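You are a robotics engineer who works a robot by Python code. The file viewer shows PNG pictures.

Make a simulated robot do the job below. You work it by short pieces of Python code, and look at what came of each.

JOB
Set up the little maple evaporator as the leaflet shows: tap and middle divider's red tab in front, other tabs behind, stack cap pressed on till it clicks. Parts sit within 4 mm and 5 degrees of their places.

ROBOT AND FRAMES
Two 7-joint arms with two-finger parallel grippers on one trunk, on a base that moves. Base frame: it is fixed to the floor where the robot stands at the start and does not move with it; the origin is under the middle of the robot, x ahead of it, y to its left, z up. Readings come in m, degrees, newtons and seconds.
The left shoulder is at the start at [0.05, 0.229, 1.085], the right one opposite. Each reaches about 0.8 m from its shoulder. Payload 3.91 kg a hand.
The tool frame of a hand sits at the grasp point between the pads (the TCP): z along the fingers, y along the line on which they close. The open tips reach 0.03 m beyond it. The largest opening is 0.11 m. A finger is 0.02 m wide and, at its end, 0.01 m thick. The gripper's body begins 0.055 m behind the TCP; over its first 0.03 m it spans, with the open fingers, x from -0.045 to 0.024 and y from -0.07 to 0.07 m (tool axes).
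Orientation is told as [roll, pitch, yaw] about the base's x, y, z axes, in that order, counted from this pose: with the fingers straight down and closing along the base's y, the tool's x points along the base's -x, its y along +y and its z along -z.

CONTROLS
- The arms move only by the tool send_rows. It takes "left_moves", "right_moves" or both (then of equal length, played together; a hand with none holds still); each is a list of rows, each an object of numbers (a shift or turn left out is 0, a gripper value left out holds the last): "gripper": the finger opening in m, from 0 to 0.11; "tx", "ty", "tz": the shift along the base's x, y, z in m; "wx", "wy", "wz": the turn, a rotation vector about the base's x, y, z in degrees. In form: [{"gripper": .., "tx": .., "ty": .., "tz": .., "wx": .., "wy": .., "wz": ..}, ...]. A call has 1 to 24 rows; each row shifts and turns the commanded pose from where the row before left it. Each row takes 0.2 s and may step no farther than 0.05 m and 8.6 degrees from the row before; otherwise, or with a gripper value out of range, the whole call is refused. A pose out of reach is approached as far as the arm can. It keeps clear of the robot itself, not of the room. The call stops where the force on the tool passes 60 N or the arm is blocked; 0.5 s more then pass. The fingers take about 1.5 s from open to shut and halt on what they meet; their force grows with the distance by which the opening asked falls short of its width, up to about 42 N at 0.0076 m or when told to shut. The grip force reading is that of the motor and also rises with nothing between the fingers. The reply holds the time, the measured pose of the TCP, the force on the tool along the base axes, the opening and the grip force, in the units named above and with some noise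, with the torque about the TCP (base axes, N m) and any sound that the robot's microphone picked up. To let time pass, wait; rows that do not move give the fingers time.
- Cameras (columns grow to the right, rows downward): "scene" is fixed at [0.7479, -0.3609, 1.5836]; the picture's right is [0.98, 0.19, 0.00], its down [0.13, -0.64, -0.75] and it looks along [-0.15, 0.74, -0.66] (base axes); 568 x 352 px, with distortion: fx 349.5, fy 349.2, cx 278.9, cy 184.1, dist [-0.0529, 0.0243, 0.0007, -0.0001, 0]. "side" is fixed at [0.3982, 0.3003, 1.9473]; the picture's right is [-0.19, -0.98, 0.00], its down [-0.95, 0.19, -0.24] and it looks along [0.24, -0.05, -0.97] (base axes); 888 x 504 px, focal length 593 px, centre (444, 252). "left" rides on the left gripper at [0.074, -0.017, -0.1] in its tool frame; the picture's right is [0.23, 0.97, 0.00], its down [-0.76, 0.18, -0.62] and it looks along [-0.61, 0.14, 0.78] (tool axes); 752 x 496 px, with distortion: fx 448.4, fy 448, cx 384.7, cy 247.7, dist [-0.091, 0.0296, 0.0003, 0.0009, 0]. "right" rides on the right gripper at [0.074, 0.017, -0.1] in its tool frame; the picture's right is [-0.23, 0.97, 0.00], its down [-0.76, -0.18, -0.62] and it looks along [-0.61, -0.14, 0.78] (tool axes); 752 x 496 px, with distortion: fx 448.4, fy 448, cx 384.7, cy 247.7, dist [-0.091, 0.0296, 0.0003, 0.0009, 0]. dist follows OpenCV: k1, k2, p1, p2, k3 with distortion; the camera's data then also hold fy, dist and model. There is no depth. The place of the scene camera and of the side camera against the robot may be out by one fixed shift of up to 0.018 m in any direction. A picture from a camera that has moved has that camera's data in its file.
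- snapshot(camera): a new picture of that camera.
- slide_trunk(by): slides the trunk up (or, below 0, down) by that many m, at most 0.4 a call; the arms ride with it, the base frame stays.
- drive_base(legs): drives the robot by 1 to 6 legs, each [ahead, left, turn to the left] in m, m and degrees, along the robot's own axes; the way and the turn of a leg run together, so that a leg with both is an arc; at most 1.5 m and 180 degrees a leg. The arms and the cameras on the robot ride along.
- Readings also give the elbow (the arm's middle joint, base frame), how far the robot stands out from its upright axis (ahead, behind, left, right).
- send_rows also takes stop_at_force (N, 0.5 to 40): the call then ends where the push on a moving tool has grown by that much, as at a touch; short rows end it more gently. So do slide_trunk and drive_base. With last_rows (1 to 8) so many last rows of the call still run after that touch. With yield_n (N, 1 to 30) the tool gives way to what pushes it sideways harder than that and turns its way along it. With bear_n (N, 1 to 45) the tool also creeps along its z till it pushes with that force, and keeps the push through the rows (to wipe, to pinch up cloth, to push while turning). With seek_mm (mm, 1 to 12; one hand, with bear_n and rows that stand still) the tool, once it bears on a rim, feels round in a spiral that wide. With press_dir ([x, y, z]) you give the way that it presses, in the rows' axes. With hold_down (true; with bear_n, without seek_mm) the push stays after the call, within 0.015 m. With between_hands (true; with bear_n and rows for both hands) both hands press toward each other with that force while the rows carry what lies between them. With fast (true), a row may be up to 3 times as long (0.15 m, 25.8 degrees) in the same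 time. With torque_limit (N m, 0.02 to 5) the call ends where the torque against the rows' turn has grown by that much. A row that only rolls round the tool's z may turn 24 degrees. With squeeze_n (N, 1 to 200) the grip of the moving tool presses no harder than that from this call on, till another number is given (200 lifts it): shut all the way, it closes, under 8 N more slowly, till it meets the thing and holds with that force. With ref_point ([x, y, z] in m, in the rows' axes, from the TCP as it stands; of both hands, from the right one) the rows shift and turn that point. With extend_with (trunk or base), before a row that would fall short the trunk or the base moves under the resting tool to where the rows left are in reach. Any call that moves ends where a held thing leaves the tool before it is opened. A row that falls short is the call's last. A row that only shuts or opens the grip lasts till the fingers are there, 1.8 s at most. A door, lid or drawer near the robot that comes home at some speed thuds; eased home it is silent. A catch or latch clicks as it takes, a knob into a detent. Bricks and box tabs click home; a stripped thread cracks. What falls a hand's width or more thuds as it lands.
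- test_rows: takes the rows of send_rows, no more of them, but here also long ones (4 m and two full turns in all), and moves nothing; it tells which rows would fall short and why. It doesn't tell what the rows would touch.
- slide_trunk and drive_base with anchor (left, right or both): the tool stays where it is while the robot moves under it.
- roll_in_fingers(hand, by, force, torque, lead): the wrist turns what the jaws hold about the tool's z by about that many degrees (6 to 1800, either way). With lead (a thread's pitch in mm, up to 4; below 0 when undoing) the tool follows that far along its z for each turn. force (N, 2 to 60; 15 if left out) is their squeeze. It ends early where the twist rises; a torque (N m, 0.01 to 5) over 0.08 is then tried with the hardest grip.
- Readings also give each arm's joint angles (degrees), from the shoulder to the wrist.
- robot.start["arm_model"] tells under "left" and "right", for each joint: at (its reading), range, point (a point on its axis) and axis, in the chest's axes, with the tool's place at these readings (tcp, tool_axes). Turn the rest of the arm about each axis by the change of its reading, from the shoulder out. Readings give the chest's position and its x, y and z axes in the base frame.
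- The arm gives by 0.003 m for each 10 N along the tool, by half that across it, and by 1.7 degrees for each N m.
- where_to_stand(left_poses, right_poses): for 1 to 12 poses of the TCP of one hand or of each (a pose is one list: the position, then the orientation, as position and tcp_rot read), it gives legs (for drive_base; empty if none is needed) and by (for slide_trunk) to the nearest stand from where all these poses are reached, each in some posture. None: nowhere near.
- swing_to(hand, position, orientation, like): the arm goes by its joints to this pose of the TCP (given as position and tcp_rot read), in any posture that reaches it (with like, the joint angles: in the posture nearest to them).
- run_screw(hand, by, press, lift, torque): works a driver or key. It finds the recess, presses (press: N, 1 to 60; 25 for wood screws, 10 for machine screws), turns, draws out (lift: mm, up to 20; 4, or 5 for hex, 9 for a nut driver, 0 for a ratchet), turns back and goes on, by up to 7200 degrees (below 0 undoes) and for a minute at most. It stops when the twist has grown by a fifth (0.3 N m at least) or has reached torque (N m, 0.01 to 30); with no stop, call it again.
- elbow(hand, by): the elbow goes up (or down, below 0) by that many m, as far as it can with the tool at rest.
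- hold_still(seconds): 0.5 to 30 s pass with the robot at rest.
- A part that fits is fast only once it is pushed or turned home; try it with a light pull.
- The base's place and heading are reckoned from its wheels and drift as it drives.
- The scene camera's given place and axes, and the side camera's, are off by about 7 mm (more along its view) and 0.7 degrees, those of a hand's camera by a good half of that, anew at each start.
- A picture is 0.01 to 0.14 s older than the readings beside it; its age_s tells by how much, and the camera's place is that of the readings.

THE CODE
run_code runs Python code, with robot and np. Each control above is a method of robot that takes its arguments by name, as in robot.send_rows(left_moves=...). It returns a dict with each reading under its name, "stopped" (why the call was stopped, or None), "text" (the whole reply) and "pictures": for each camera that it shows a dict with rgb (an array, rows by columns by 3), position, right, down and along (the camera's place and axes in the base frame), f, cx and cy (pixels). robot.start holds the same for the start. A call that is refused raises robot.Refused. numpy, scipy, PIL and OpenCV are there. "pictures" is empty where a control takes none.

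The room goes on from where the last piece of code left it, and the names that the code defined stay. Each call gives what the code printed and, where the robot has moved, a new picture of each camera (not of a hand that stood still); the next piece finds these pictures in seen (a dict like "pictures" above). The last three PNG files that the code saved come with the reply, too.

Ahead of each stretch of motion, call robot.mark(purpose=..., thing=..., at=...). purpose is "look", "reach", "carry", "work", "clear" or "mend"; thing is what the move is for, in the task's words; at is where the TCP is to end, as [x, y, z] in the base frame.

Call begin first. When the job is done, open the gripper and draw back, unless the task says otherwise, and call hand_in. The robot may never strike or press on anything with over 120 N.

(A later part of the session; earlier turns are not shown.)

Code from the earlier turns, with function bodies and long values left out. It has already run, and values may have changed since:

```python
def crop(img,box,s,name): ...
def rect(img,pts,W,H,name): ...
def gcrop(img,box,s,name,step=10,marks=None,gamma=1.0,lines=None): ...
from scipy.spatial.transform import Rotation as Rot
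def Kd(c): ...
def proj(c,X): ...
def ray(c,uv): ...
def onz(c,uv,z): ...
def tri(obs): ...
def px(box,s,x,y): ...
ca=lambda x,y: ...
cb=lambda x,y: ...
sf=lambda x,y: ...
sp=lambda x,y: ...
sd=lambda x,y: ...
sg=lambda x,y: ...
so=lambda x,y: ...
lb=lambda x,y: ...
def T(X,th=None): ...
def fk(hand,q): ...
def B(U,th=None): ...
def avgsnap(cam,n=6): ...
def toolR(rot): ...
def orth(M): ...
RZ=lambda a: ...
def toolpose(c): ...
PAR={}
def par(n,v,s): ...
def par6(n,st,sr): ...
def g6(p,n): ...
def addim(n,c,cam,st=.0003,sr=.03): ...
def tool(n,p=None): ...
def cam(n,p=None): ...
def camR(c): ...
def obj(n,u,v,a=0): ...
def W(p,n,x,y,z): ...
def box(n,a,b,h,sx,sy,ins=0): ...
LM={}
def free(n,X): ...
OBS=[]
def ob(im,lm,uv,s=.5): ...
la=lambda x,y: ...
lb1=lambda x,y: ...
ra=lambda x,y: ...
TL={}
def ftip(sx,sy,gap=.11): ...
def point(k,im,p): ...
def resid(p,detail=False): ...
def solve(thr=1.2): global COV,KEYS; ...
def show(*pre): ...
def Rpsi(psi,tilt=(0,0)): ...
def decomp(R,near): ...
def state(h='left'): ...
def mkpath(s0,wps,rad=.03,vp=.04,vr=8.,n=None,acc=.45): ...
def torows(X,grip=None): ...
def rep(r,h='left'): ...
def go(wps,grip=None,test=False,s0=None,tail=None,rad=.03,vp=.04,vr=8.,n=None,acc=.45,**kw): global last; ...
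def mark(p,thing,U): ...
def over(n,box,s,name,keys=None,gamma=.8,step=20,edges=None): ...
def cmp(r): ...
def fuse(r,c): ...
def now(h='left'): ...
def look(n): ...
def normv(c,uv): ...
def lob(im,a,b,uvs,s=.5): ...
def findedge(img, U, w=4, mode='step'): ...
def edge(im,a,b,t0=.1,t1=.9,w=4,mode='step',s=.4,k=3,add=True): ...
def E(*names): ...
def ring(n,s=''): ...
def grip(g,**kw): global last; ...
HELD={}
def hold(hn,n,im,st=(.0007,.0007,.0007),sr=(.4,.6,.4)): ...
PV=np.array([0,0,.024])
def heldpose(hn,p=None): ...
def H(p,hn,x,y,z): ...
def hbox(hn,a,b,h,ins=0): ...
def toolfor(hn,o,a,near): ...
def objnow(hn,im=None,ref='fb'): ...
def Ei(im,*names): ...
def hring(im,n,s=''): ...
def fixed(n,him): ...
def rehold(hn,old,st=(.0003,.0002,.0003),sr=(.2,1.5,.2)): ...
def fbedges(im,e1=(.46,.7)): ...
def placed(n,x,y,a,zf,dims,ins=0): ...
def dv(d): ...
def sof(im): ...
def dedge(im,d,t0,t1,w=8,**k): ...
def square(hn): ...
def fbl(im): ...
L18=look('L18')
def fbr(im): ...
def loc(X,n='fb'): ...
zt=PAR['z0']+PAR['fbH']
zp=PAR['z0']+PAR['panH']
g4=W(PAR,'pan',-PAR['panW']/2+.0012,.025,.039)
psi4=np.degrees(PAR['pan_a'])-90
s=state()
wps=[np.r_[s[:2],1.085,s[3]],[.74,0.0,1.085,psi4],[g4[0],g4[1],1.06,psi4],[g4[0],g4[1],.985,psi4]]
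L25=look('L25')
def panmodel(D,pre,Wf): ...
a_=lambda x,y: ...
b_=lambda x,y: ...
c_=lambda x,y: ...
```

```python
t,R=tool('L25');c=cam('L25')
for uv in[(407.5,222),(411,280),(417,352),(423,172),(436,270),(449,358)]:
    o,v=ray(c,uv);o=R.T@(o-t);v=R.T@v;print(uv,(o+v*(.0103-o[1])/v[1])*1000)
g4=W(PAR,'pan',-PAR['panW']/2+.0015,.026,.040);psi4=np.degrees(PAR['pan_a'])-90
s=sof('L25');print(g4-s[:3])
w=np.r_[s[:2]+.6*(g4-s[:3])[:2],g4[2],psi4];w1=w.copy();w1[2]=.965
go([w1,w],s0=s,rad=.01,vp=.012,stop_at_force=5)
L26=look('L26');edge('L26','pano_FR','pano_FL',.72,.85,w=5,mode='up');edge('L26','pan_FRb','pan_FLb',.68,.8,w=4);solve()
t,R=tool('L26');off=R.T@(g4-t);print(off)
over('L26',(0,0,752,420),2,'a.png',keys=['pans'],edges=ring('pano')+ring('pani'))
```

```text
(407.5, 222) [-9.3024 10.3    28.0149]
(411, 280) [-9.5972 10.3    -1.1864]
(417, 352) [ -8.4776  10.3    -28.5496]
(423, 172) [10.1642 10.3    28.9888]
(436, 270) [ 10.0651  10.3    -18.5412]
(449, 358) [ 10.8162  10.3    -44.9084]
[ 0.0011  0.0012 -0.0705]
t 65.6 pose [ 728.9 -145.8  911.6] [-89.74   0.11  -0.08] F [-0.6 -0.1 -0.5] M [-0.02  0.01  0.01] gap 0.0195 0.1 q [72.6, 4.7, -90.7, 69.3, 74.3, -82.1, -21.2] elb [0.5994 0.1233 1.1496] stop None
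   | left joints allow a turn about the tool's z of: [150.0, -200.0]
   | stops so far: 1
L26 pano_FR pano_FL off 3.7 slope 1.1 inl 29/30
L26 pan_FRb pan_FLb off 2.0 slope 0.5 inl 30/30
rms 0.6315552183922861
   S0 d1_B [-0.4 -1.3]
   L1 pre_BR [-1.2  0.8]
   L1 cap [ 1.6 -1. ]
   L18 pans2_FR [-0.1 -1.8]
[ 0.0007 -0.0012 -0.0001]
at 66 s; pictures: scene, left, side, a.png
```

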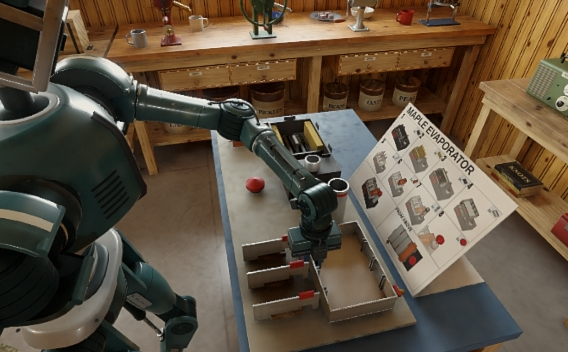

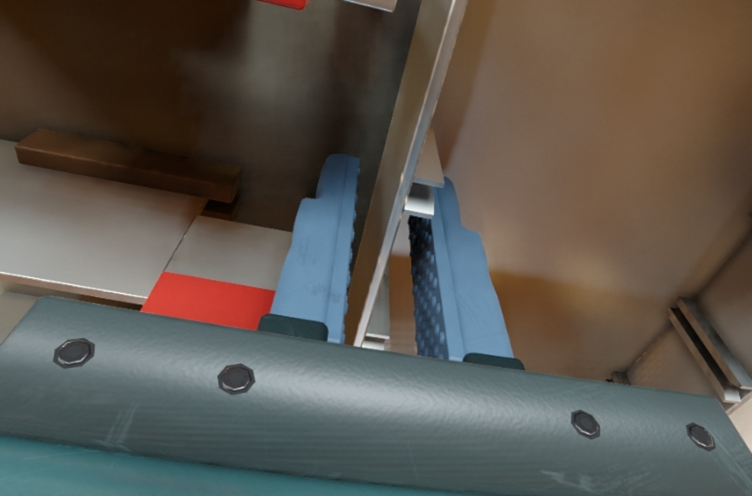

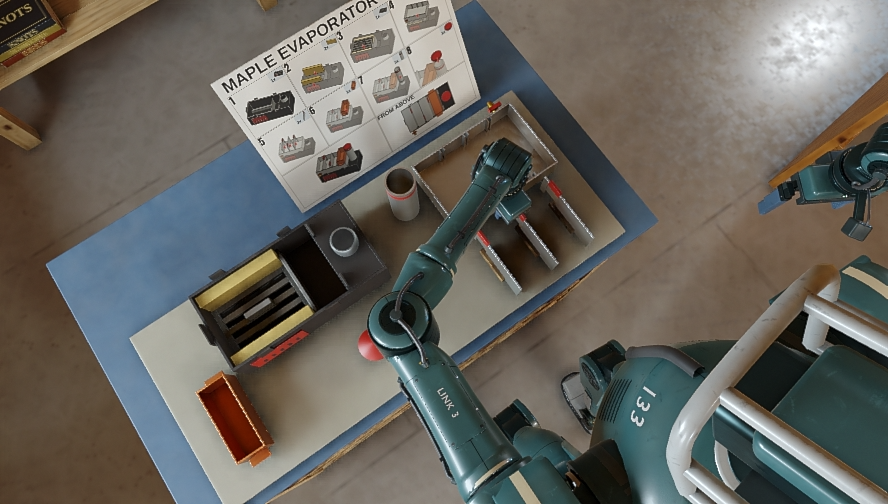

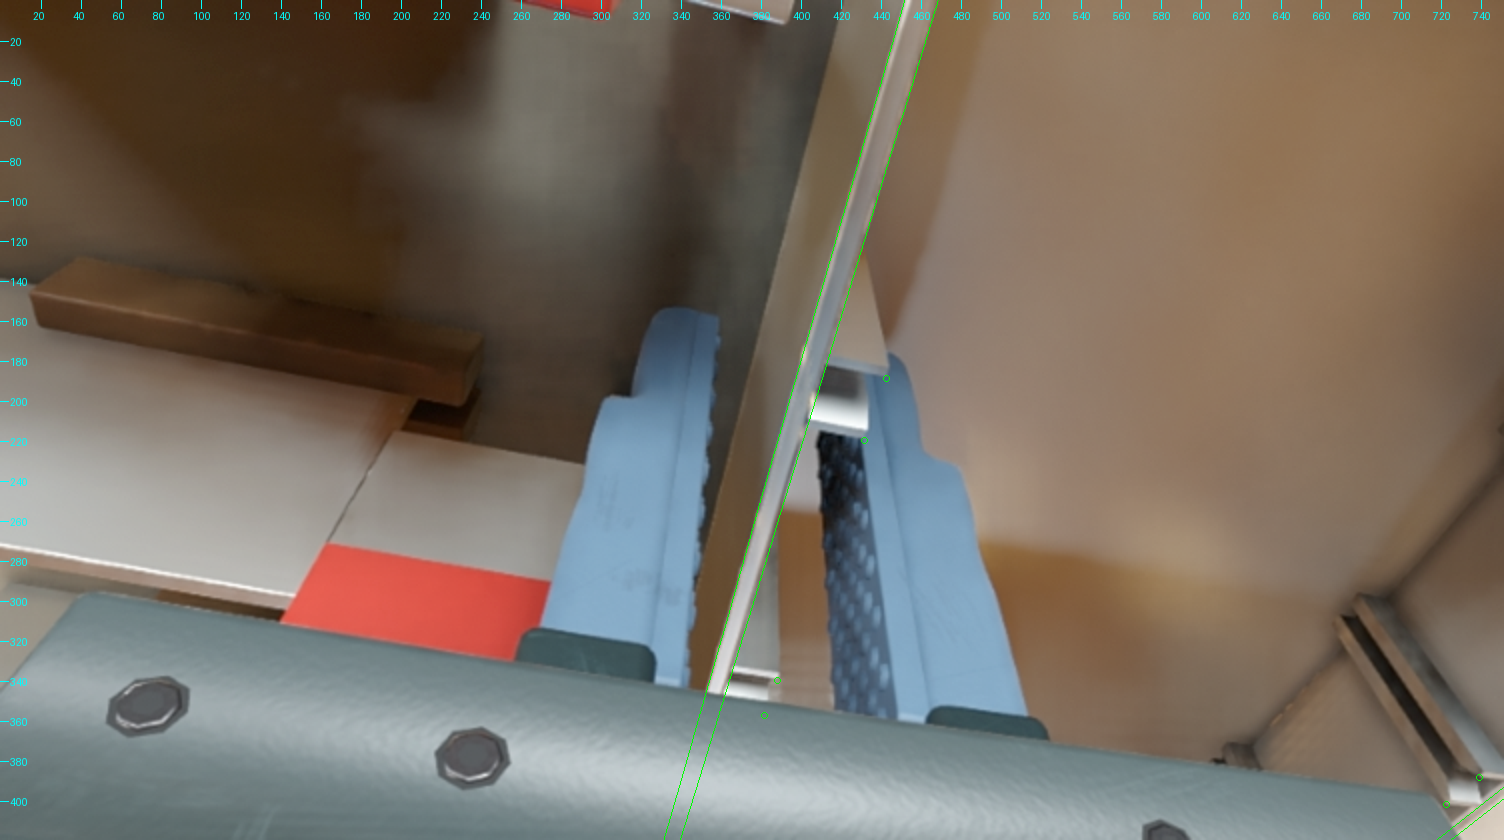

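```python
par('ribZ',.001,.002)
def panmodel(D,pre,Wf):
    for nm,sx,sy in(('FR',-1,-1),('FL',-1,1),('BR',1,-1),('BL',1,1)):
        for q,k in(('',.5),('o',0),('i',1)):
            D[f'{pre}{q}_{nm}']=lambda p,sx=sx,sy=sy,k=k:Wf(p,sx*(p['panW']/2-k*p['panT']),sy*(p['panL']/2-k*p['panT']),p['panH'])
        D[f'{pre}_{nm}b']=lambda p,sx=sx,sy=sy:Wf(p,sx*p['panW']/2,sy*p['panL']/2,0)
    for i in range(3):
        for nm,sx in(('F',-1),('B',1)):
            for q,sy in(('R',-1),('L',1)):
                D[f'{pre}s{i}_{nm}{q}']=lambda p,i=i,sx=sx,sy=sy:Wf(p,sx*(p['panW']/2-p['panT']-p['ribD']),p[f's{i}']+sy*p['ribO'],p['panH']-p['ribZ'])
panmodel(LM,'pan',lambda p,x,y,z:W(p,'pan',x,y,z))
h2_=lambda x,y:(x/2-.5,y/2-.5)
ob('L26','pans2_FL',h2_(888,371),.8);ob('L26','pans2_FR',h2_(867,433),.8);ob('L26','pans1_FL',h2_(780,676),.8);ob('L26','pans2_BR',h2_(1450,802),1)
solve();show('rib','s0','s1','s2')
grip(0)
L27=look('L27')
hold('h4','pan','L26',st=(.0006,.0004,.0006),sr=(1.5,1.5,.3))
t,R=HELD['h4'];dR=Rot.align_vectors([[0,1,0]],[R[:,0]])[0].as_matrix();t=PV+dR@(t-PV);t[1]=PAR['panW']/2-PAR['panT']/2;HELD['h4']=(t,dR@R)
panmodel(TL,'h4',lambda p,x,y,z:H(p,'h4',x,y,z))
tg=toolfor('h4',W(PAR,'fb',0,.0367,PAR['fbH']),PAR['fb_a']+np.pi,90);print(tg)
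mark('carry','pan',tg)
s=state();go([s+[0,0,.04,0,0,0]],s0=s,vp=.015)
L28=look('L28');fixed('28','L28')
over('L28',(0,0,752,420),2,'a.png',keys=[],edges=hring('L28','h4o')+hring('L28','h4i')+Ei('L28','h4s2_FL','h4s2_FR','h4s2_BR','h4s2_BL'))
over('C28',(270,180,420,330),8,'b.png',keys=[],edges=hring('C28','h4o')+hring('C28','h4','b'))
```

```text
rms 5.681785073933945
   S0 d1_B [-0.5 -1.3]
   L1 pre_BR [-1.2  0.8]
   L1 cap [ 1.6 -1. ]
   L26 pans2_BR [ 117.4 -101.1]
ribD=7.26±0.10 ribO=4.45±0.07 s0=-59.88±0.45 s1=-5.98±0.32 s2=47.98±0.26 ribZ=-0.64±0.15
t 66.2 pose [ 728.8 -145.9  911.7] [-89.73   0.08  -0.03] F [-1.   0.4 -0.9] M [0.02 0.04 0.01] gap 0.0029 41.8 q [72.6, 4.7, -90.6, 69.3, 74.3, -82.1, -21.2] elb [0.5994 0.1233 1.1496] stop None
   | left_mean force: [-0.15, -0.22, -0.02]
   | right_mean force: [-0.15, -0.06, -0.07]
   | left joints allow a turn about the tool's z of: [150.0, -200.0]
   | stops so far: 1
held [-25.1667  72.3894  41.2864]
[ 0.8761  0.2491  1.0129 90.2019 -0.1126 -0.0004]
t 67.8 pose [ 728.4 -144.3  951.9] [-89.64  -0.04   0.37] F [ 0.1  0.4 -5.7] M [ 0.13  0.48 -0.01] gap 0.0029 41.9 q [76.6, 6.0, -89.1, 72.8, 77.7, -85.7, -19.8] elb [0.6045 0.129  1.1701] stop None
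   | left joints allow a turn about the tool's z of: [150.0, -220.0]
   | stops so far: 1
at 68 s; pictures: scene, left, side, a.png, b.png
```

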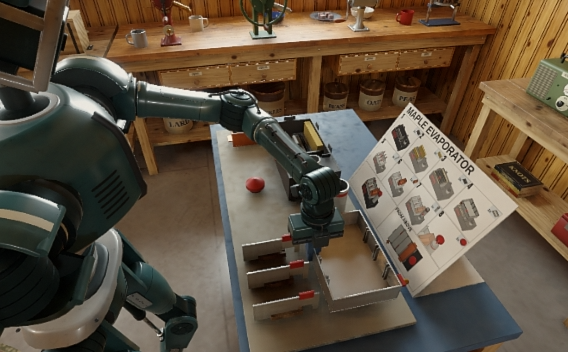

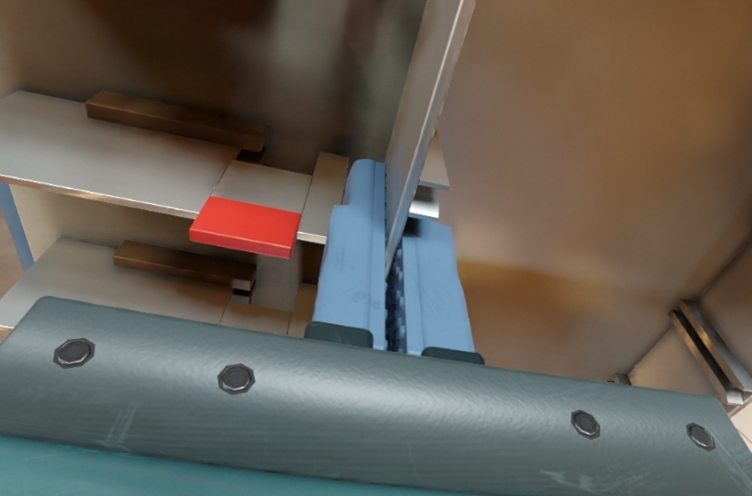

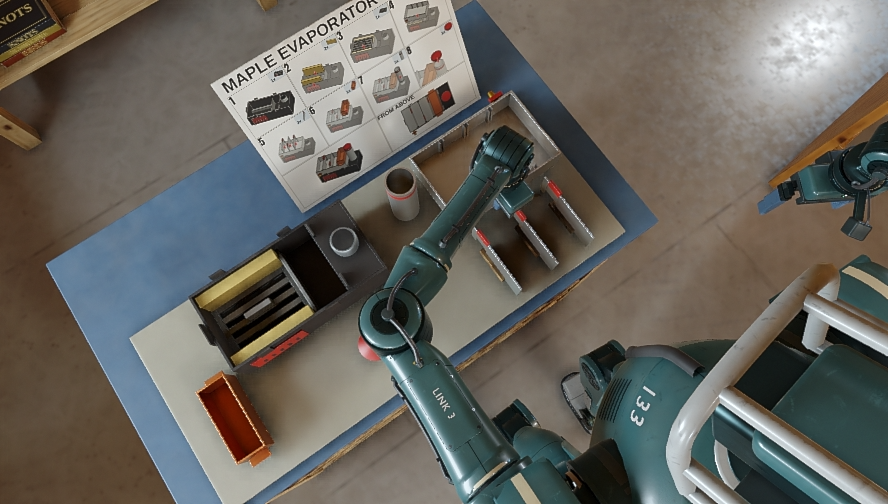

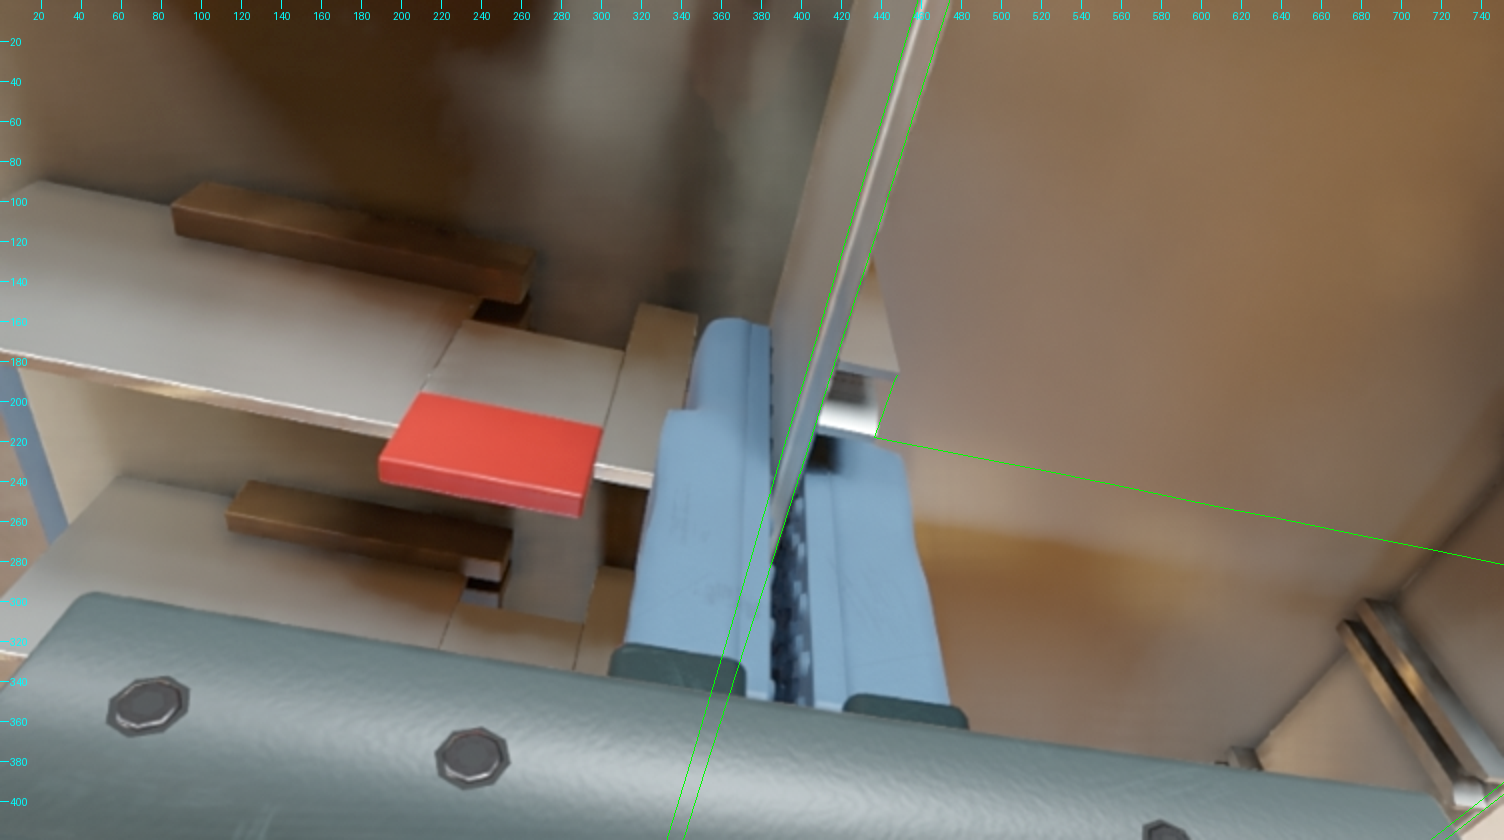

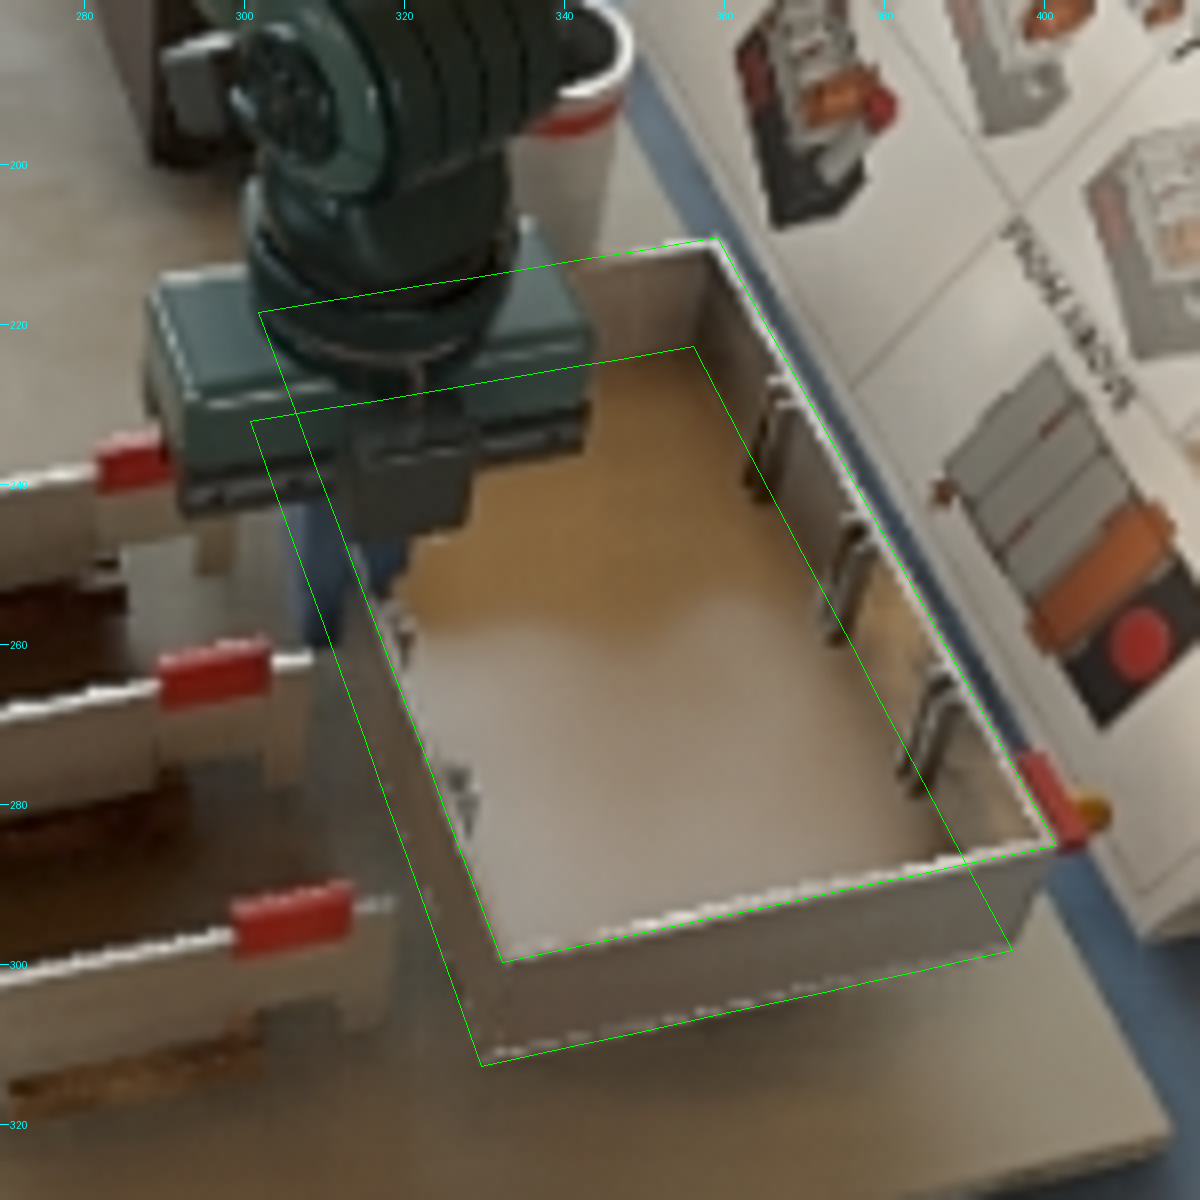

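```python
OBS[:]=[(o[0],'pans1_BR',o[2],o[3]) if (o[0]=='L26' and o[1]=='pans2_BR') else o for o in OBS]
ob('L28','h4s2_FL',h2_(898,376),.8);ob('L28','h4s2_FR',h2_(877,438),.8);ob('L28','h4s1_BR',h2_(1455,804),1)
edge('L28','h4_FRb','h4_FLb',.68,.8,w=3);edge('L28','h4i_FR','h4i_FL',.77,.85,w=3)
ob('C28','h4_FR',px((270,180),8,505,954),.5);ob('C28','h4_BR',px((270,180),8,1046,842),.5);ob('C28','h4_BL',px((270,180),8,715,240),.5)
edge('L28','d2_FR','d2_BR',.3,.65,w=4)
solve();show('h4','rib','s0','s1','s2')
tg=toolfor('h4',W(PAR,'fb',0,.0367,PAR['fbH']+.028),PAR['fb_a']+np.pi,90);print(tg)
s=state()
# the wrist's sag turns with the load: command the tilt as seen by the hand
top=np.r_[s[:2],1.088,s[3],-.04,.37]
tgc=tg+[0,0,0,0,-.1,.75]
wps=[np.r_[tg[0]-.004,tg[1]-.008,1.08,tg[3]-3,tgc[4:]],tgc]
X=mkpath(top,wps,rad=.03,vp=.045,vr=8.5,acc=.7);print(len(X)-1)
to,Ro=heldpose('h4')
for x in X:
    R=Rpsi(x[3],x[4:]);Pn=np.array([x[:3]+R@TL['h4_'+k+'b'](PAR) for k in('FR','FL','BL','BR')]);print(np.round(x[:4],3),np.round([Pn[:,0].min(),Pn[:,0].max(),Pn[:,1].min(),Pn[:,2].min()],3))
print(robot.test_rows(left_moves=torows(np.vstack([s,X[::2],X[-1]])))['text'])
```

```text
L28 h4_FRb h4_FLb off 0.2 slope 0.0 inl 30/30
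L28 h4i_FR h4i_FL off 1.4 slope 0.6 inl 21/30
L28 d2_FR d2_BR off -1.8 slope 0.6 inl 30/30
rms 0.6046793935633185
   S0 d1_B [-0.5 -1.3]
   L1 pre_BR [-1.2  0.8]
   L1 cap [ 1.6 -1. ]
ribD=7.15±0.08 ribO=4.39±0.06 s0=-59.75±0.44 s1=-5.70±0.29 s2=48.17±0.24 ribZ=-0.69±0.14 h4_t0=0.30±0.41 h4_r0=0.11±0.13 h4_t1=0.04±0.18 h4_r1=0.11±0.38 h4_t2=-0.54±0.41 h4_r2=-0.03±0.12
[ 0.8762  0.2494  1.0401 90.181   0.002   0.1108]
23
[  0.728  -0.144   1.088 -89.637] [ 0.726  0.877 -0.282  1.046]
[  0.732  -0.134   1.088 -84.986] [ 0.723  0.892 -0.272  1.046]
[  0.739  -0.116   1.087 -76.682] [ 0.717  0.915 -0.251  1.045]
[  0.746  -0.098   1.087 -68.378] [ 0.711  0.934 -0.227  1.045]
[  0.752  -0.08    1.087 -60.074] [ 0.707  0.95  -0.2    1.044]
[  0.759  -0.062   1.086 -51.77 ] [ 0.703  0.961 -0.171  1.044]
[  0.766  -0.044   1.086 -43.466] [ 0.701  0.968 -0.14   1.043]
[  0.773  -0.025   1.086 -35.162] [ 0.699  0.971 -0.106  1.043]
[  0.779  -0.007   1.085 -26.858] [ 0.7    0.969 -0.071  1.042]
[  0.786   0.011   1.085 -18.554] [ 0.702  0.964 -0.035  1.042]
[  0.793   0.029   1.084 -10.25 ] [0.705 0.955 0.003 1.042]
[ 0.8    0.047  1.084 -1.946] [0.711 0.942 0.041 1.041]
[0.806 0.065 1.084 6.359] [0.702 0.943 0.054 1.041]
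[ 0.813  0.083  1.083 14.663] [0.69  0.947 0.059 1.041]
[ 0.82   0.101  1.083 22.967] [0.68  0.947 0.065 1.041]
[ 0.827  0.119  1.083 31.271] [0.674 0.945 0.072 1.04 ]
[ 0.833  0.138  1.082 39.575] [0.67 0.94 0.08 1.04]
[ 0.84   0.156  1.082 47.879] [0.67  0.933 0.089 1.04 ]
[ 0.847  0.174  1.081 56.183] [0.674 0.924 0.1   1.04 ]
[ 0.854  0.192  1.081 64.487] [0.681 0.914 0.112 1.039]
[ 0.86   0.21   1.081 72.791] [0.692 0.902 0.125 1.039]
[ 0.867  0.228  1.078 81.095] [0.707 0.889 0.141 1.036]
[ 0.874  0.246  1.057 88.752] [0.724 0.878 0.157 1.016]
[ 0.876  0.249  1.04  90.181] [0.727 0.877 0.161 0.999]
every row is in reach
at 68 s; pictures: scene, side
```

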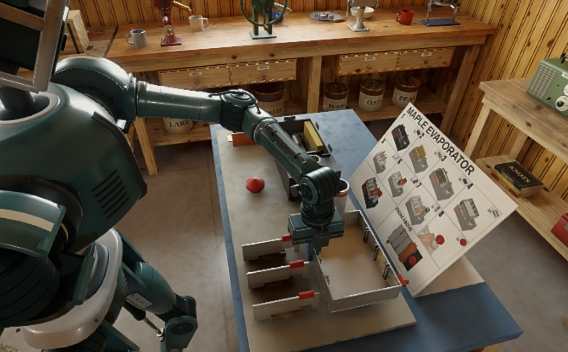

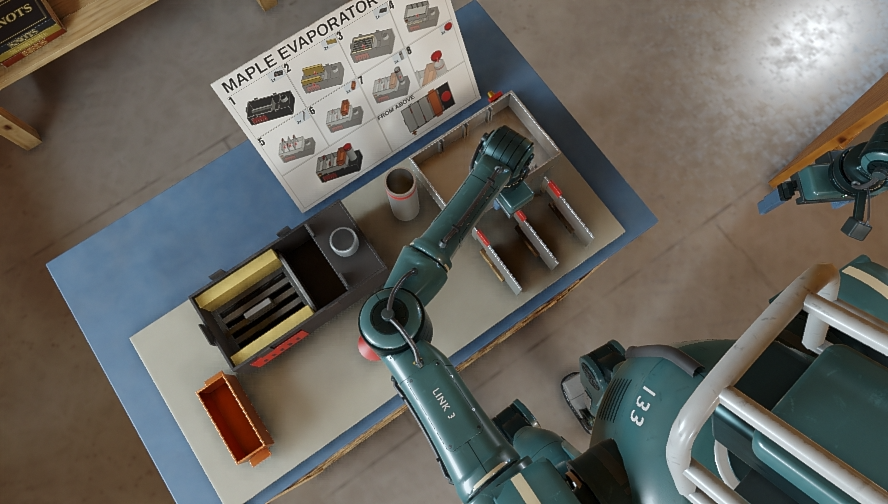

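```python
go([top],s0=np.r_[s[:4],top[4:]],vp=.04,acc=.6)
go(wps,s0=top,rad=.03,vp=.045,vr=8.5,acc=.5,n=24)
L29=look('L29');fixed('29','L29');print(objnow('h4','L29'))
over('L29',(0,0,752,420),2,'a.png',keys=[],edges=hring('L29','h4o')+hring('L29','h4i')+Ei('L29','h4s2_FL','h4s2_FR','h4s2_BR','h4s2_BL')+E('fb_BR','fb_BL'))
over('C29',(250,70,350,190),10,'b.png',keys=[],edges=hring('C29','h4o')+hring('C29','h4','b'))
over('S29',(160,190,400,400),6,'c.png',keys=[],edges=hring('S29','h4o')+hring('S29','h4','b'))
```

```text
t 69.2 pose [ 729.4 -145.2 1088.2] [-89.63  -0.05   0.35] F [-0.4  0.3 -6.5] M [0.18 0.45 0.  ] gap 0.0029 42.1 q [88.6, 6.2, -81.1, 75.2, 86.7, -98.2, -18.3] elb [0.613  0.1323 1.2393] stop None
   | left joints allow a turn about the tool's z of: [150.0, -190.0]
   | stops so far: 1
t 74.6 pose [ 878.4  247.8 1037.9] [90.07  0.19  0.8 ] F [ 0.2  0.1 -5.6] M [-0.11 -0.44  0.  ] gap 0.0029 42.4 q [84.9, 33.6, -79.1, 40.3, 81.0, -92.7, 98.9] elb [0.5807 0.2732 1.2209] stop None
   | left joints allow a turn about the tool's z of: [270.0, -70.0]
   | stops so far: 1
(array([  1.8156,  35.3705, 127.1404]), array([179.8899,   0.1884,   0.6888]))
at 75 s; pictures: scene, left, side, a.png, b.png, c.png
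```

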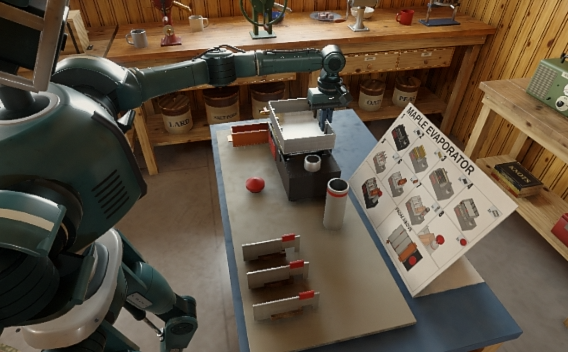

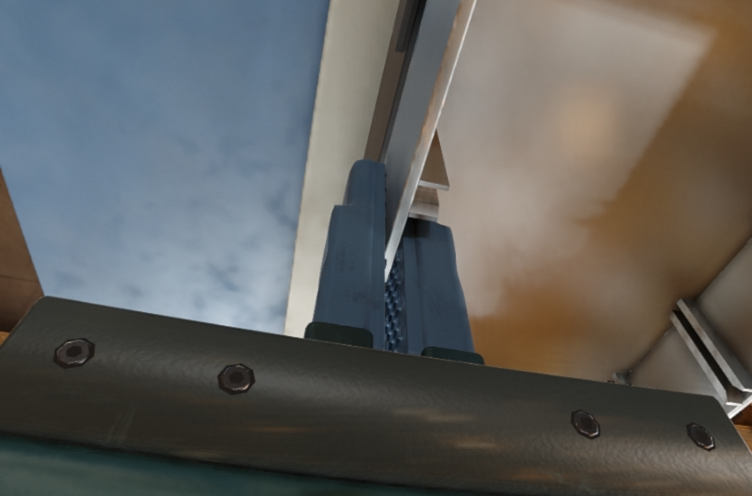

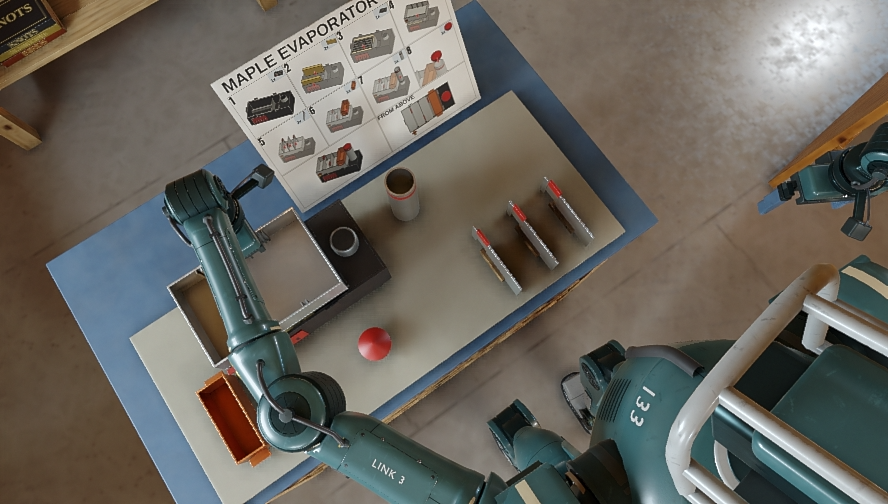

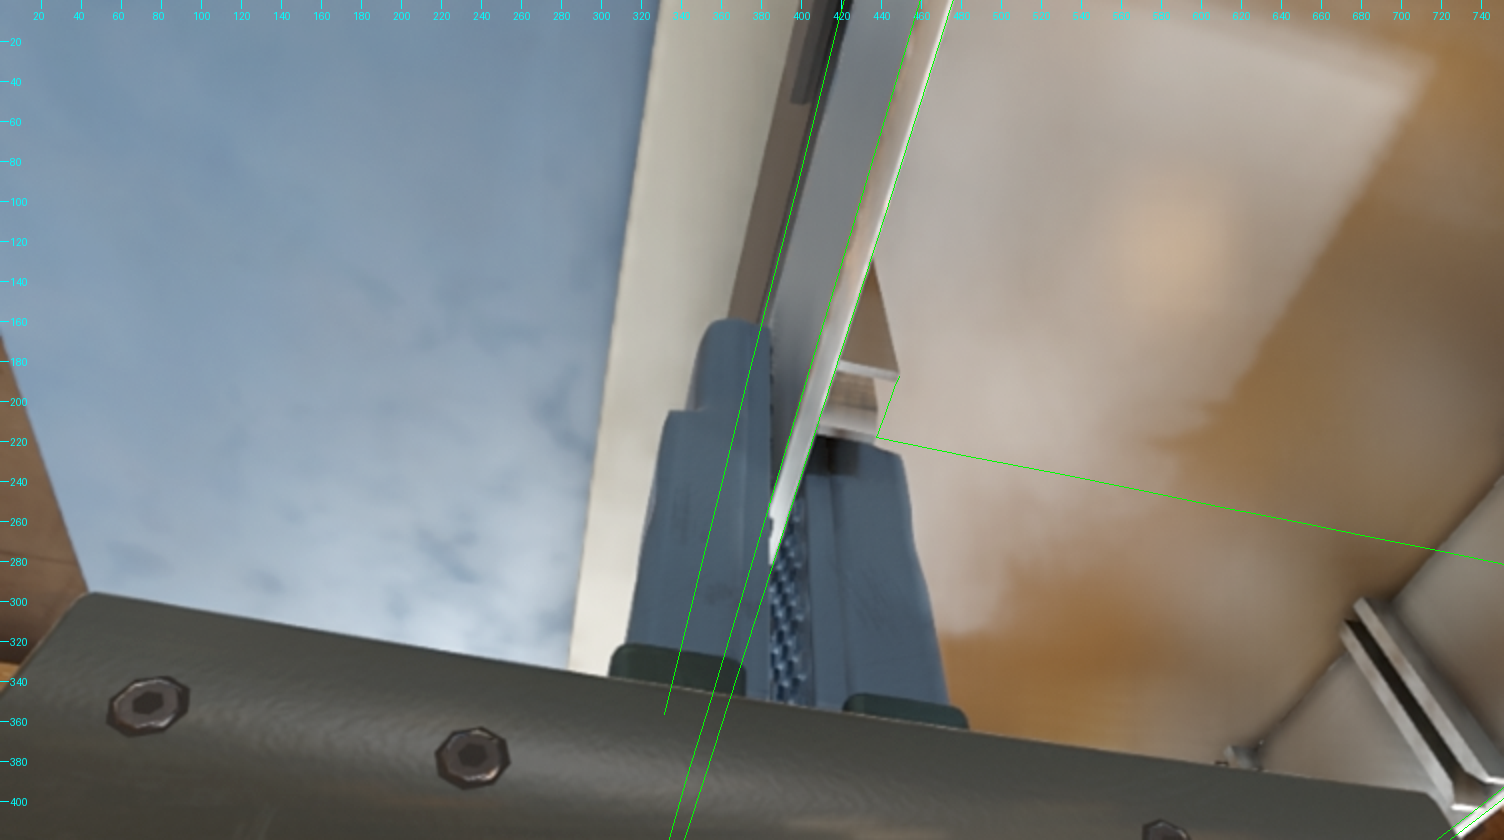

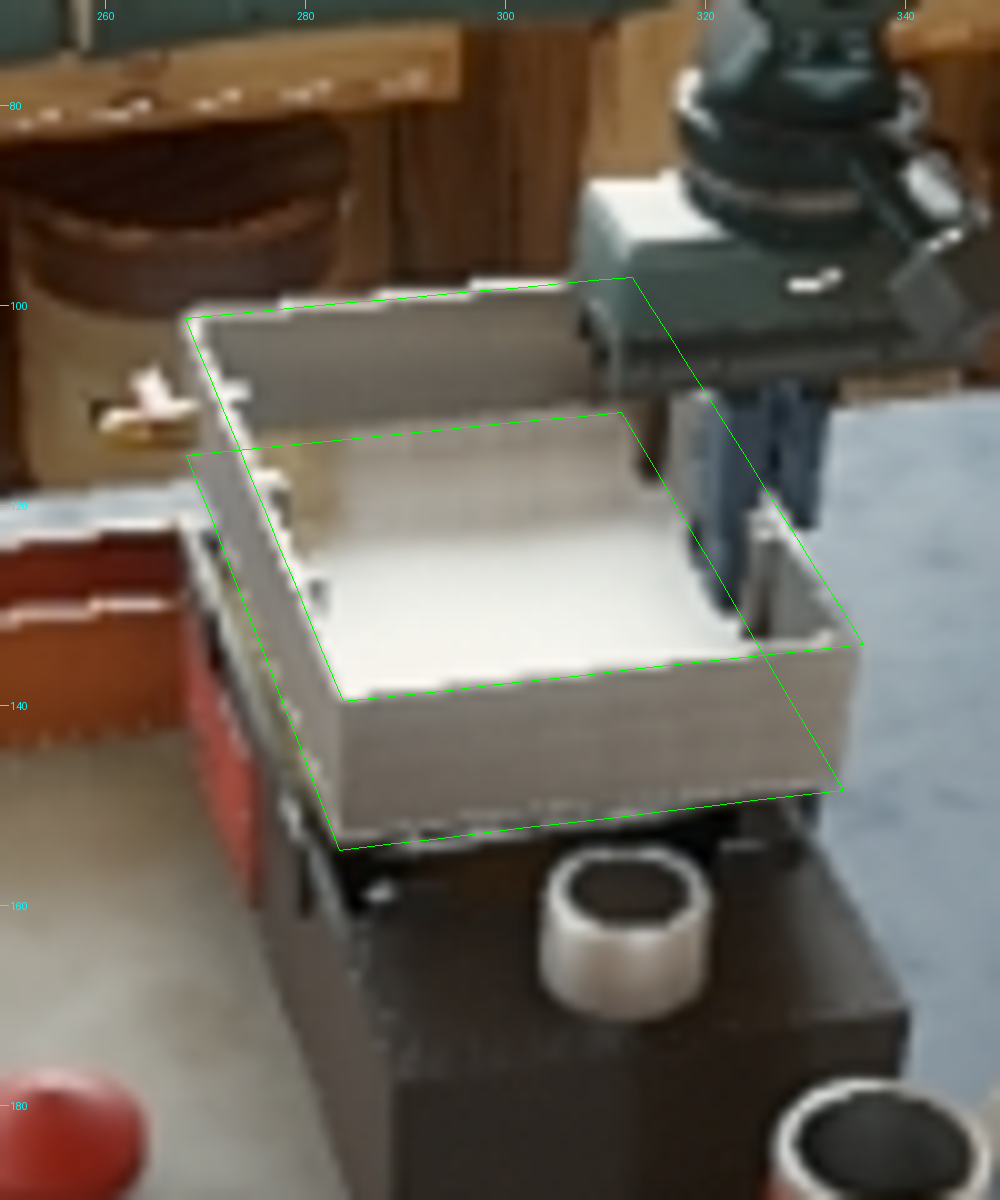

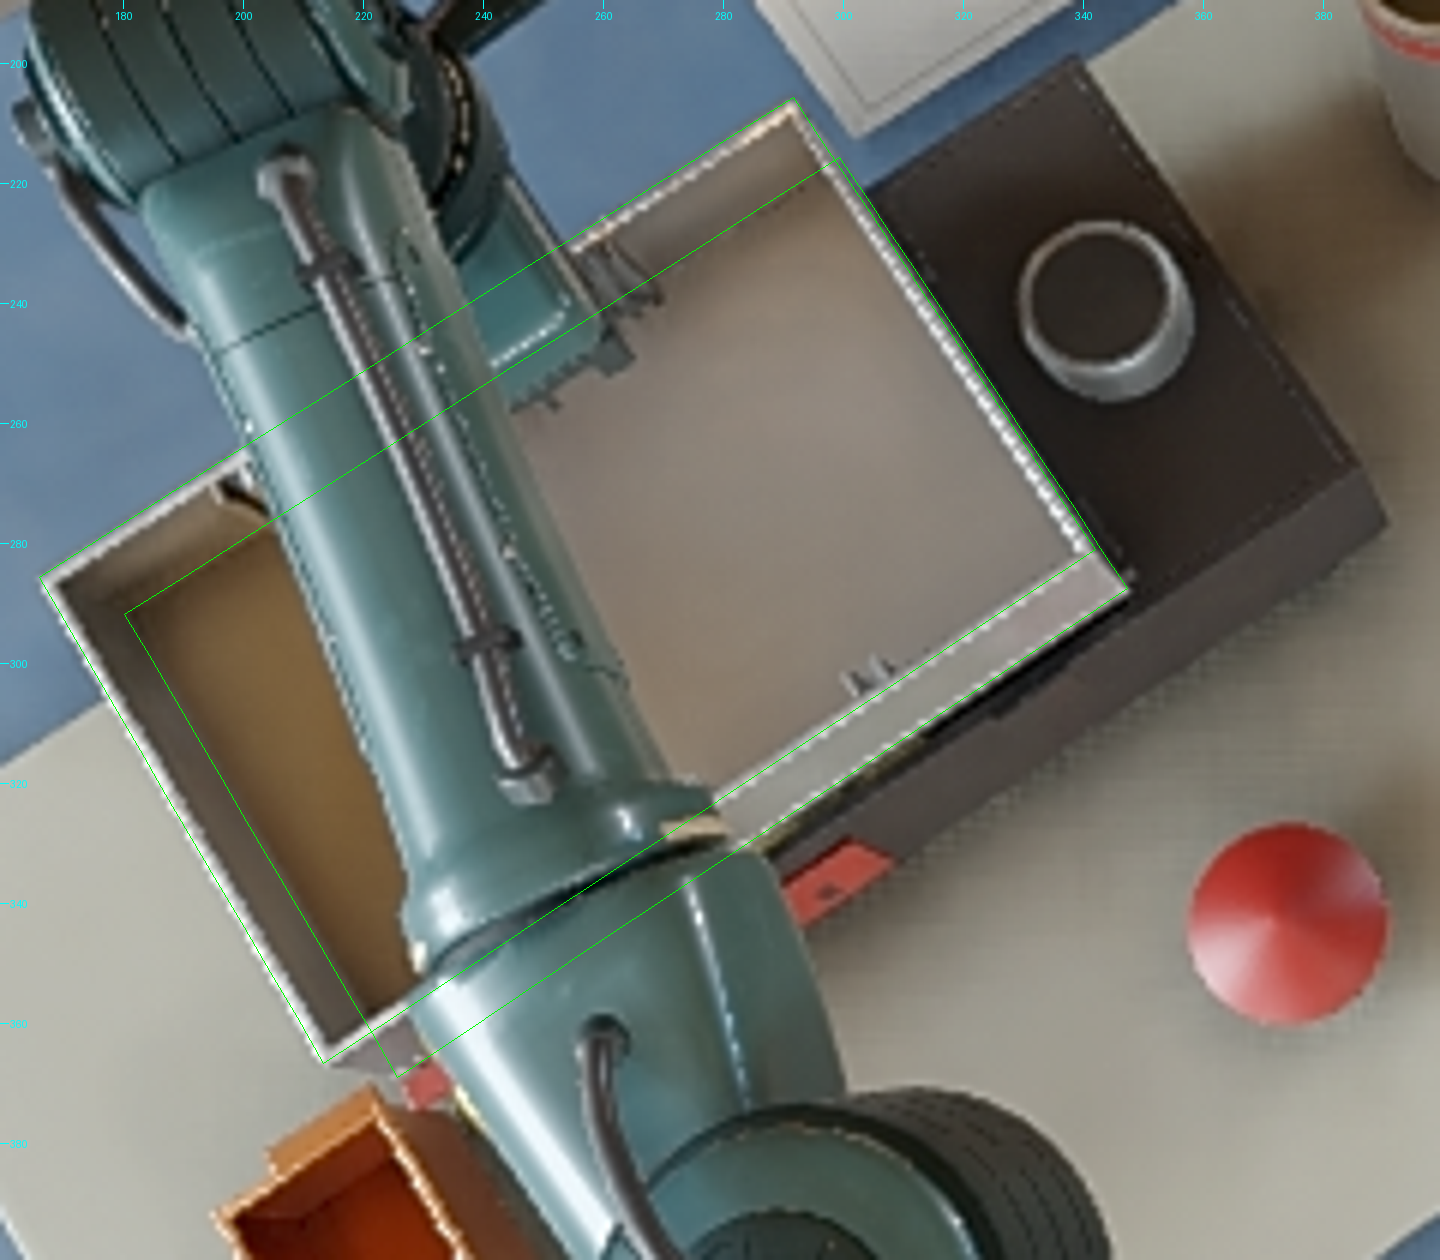

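```python
edge('S29','h4_FR','h4_BR',.05,.95,w=2,mode='ridge',s=.25);edge('S29','h4_FL','h4_BL',.05,.95,w=2,mode='ridge',s=.25);edge('S29','h4_FR','h4_FL',.03,.22,w=2,mode='ridge',s=.25,k=2);edge('S29','h4_FR','h4_FL',.78,.97,w=2,mode='ridge',s=.25,k=2)
edge('L29','fb_BRb','fb_BLb',.33,.62,w=3);edge('L29','h4_FRb','h4_FLb',.68,.8,w=2)
ob('C29','h4_BLb',px((250,70),10,340,849),.6);ob('C29','h4_FLb',px((250,70),10,841,790),.6)
solve();o,a=objnow('h4','L29');print(o,a)
s=sof('L29');tg=toolfor('h4',W(PAR,'fb',0,.0367,PAR['fbH']+.019),PAR['fb_a']+np.pi,90);print(tg-s)
tg[:2]=s[:2]+.65*(tg-s)[:2]
w2=tg.copy();w2[2]-=.0215
go([tg,w2],s0=s,rad=.003,vp=.005,stop_at_force=6)
L30=look('L30');fixed('30','L30');print(objnow('h4','L30'))
over('L30',(0,0,752,420),2,'a.png',keys=[],edges=hring('L30','h4','b')+E('fb_BR','fb_BL'))
over('C30',(250,70,350,190),10,'b.png',keys=[],gamma=.6)
over('S30',(160,190,400,400),6,'c.png',keys=[],gamma=.6)
```

```text
S29 h4_FR h4_BR off 0.7 slope -0.1 inl 30/30
S29 h4_FL h4_BL off 0.6 slope 0.0 inl 30/30
S29 h4_FR h4_FL off 0.5 slope 0.1 inl 30/30
S29 h4_FR h4_FL off 0.7 slope -0.2 inl 30/30
L29 fb_BRb fb_BLb off 1.8 slope -0.1 inl 22/22
L29 h4_FRb h4_FLb off -0.0 slope 0.1 inl 30/30
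rms 0.599929334627216
   S0 d1_B [-0.5 -1.3]
   L1 pre_BR [-1.2  0.8]
   L1 cap [ 1.6 -1. ]
[  0.9412  36.3175 127.1108] [179.8727   0.3937   0.6661]
[-0.0014  0.0008 -0.0067  0.1279 -0.3916 -0.6679]
t 77.3 pose [ 875.8  249.7 1012.2] [90.47 -0.17  0.42] F [ 0.8  0.3 -4.7] M [-0.06 -0.49 -0.05] gap 0.0029 42.5 q [81.9, 34.3, -78.4, 41.1, 80.6, -89.9, 99.3] elb [0.5771 0.279  1.208 ] stop None
   | left joints allow a turn about the tool's z of: [270.0, -70.0]
   | stops so far: 1
(array([ -0.7638,  36.9214, 100.7327]), array([-179.7249,    0.0294,    0.2695]))
at 77 s; pictures: scene, left, side, a.png, b.png, c.png
```

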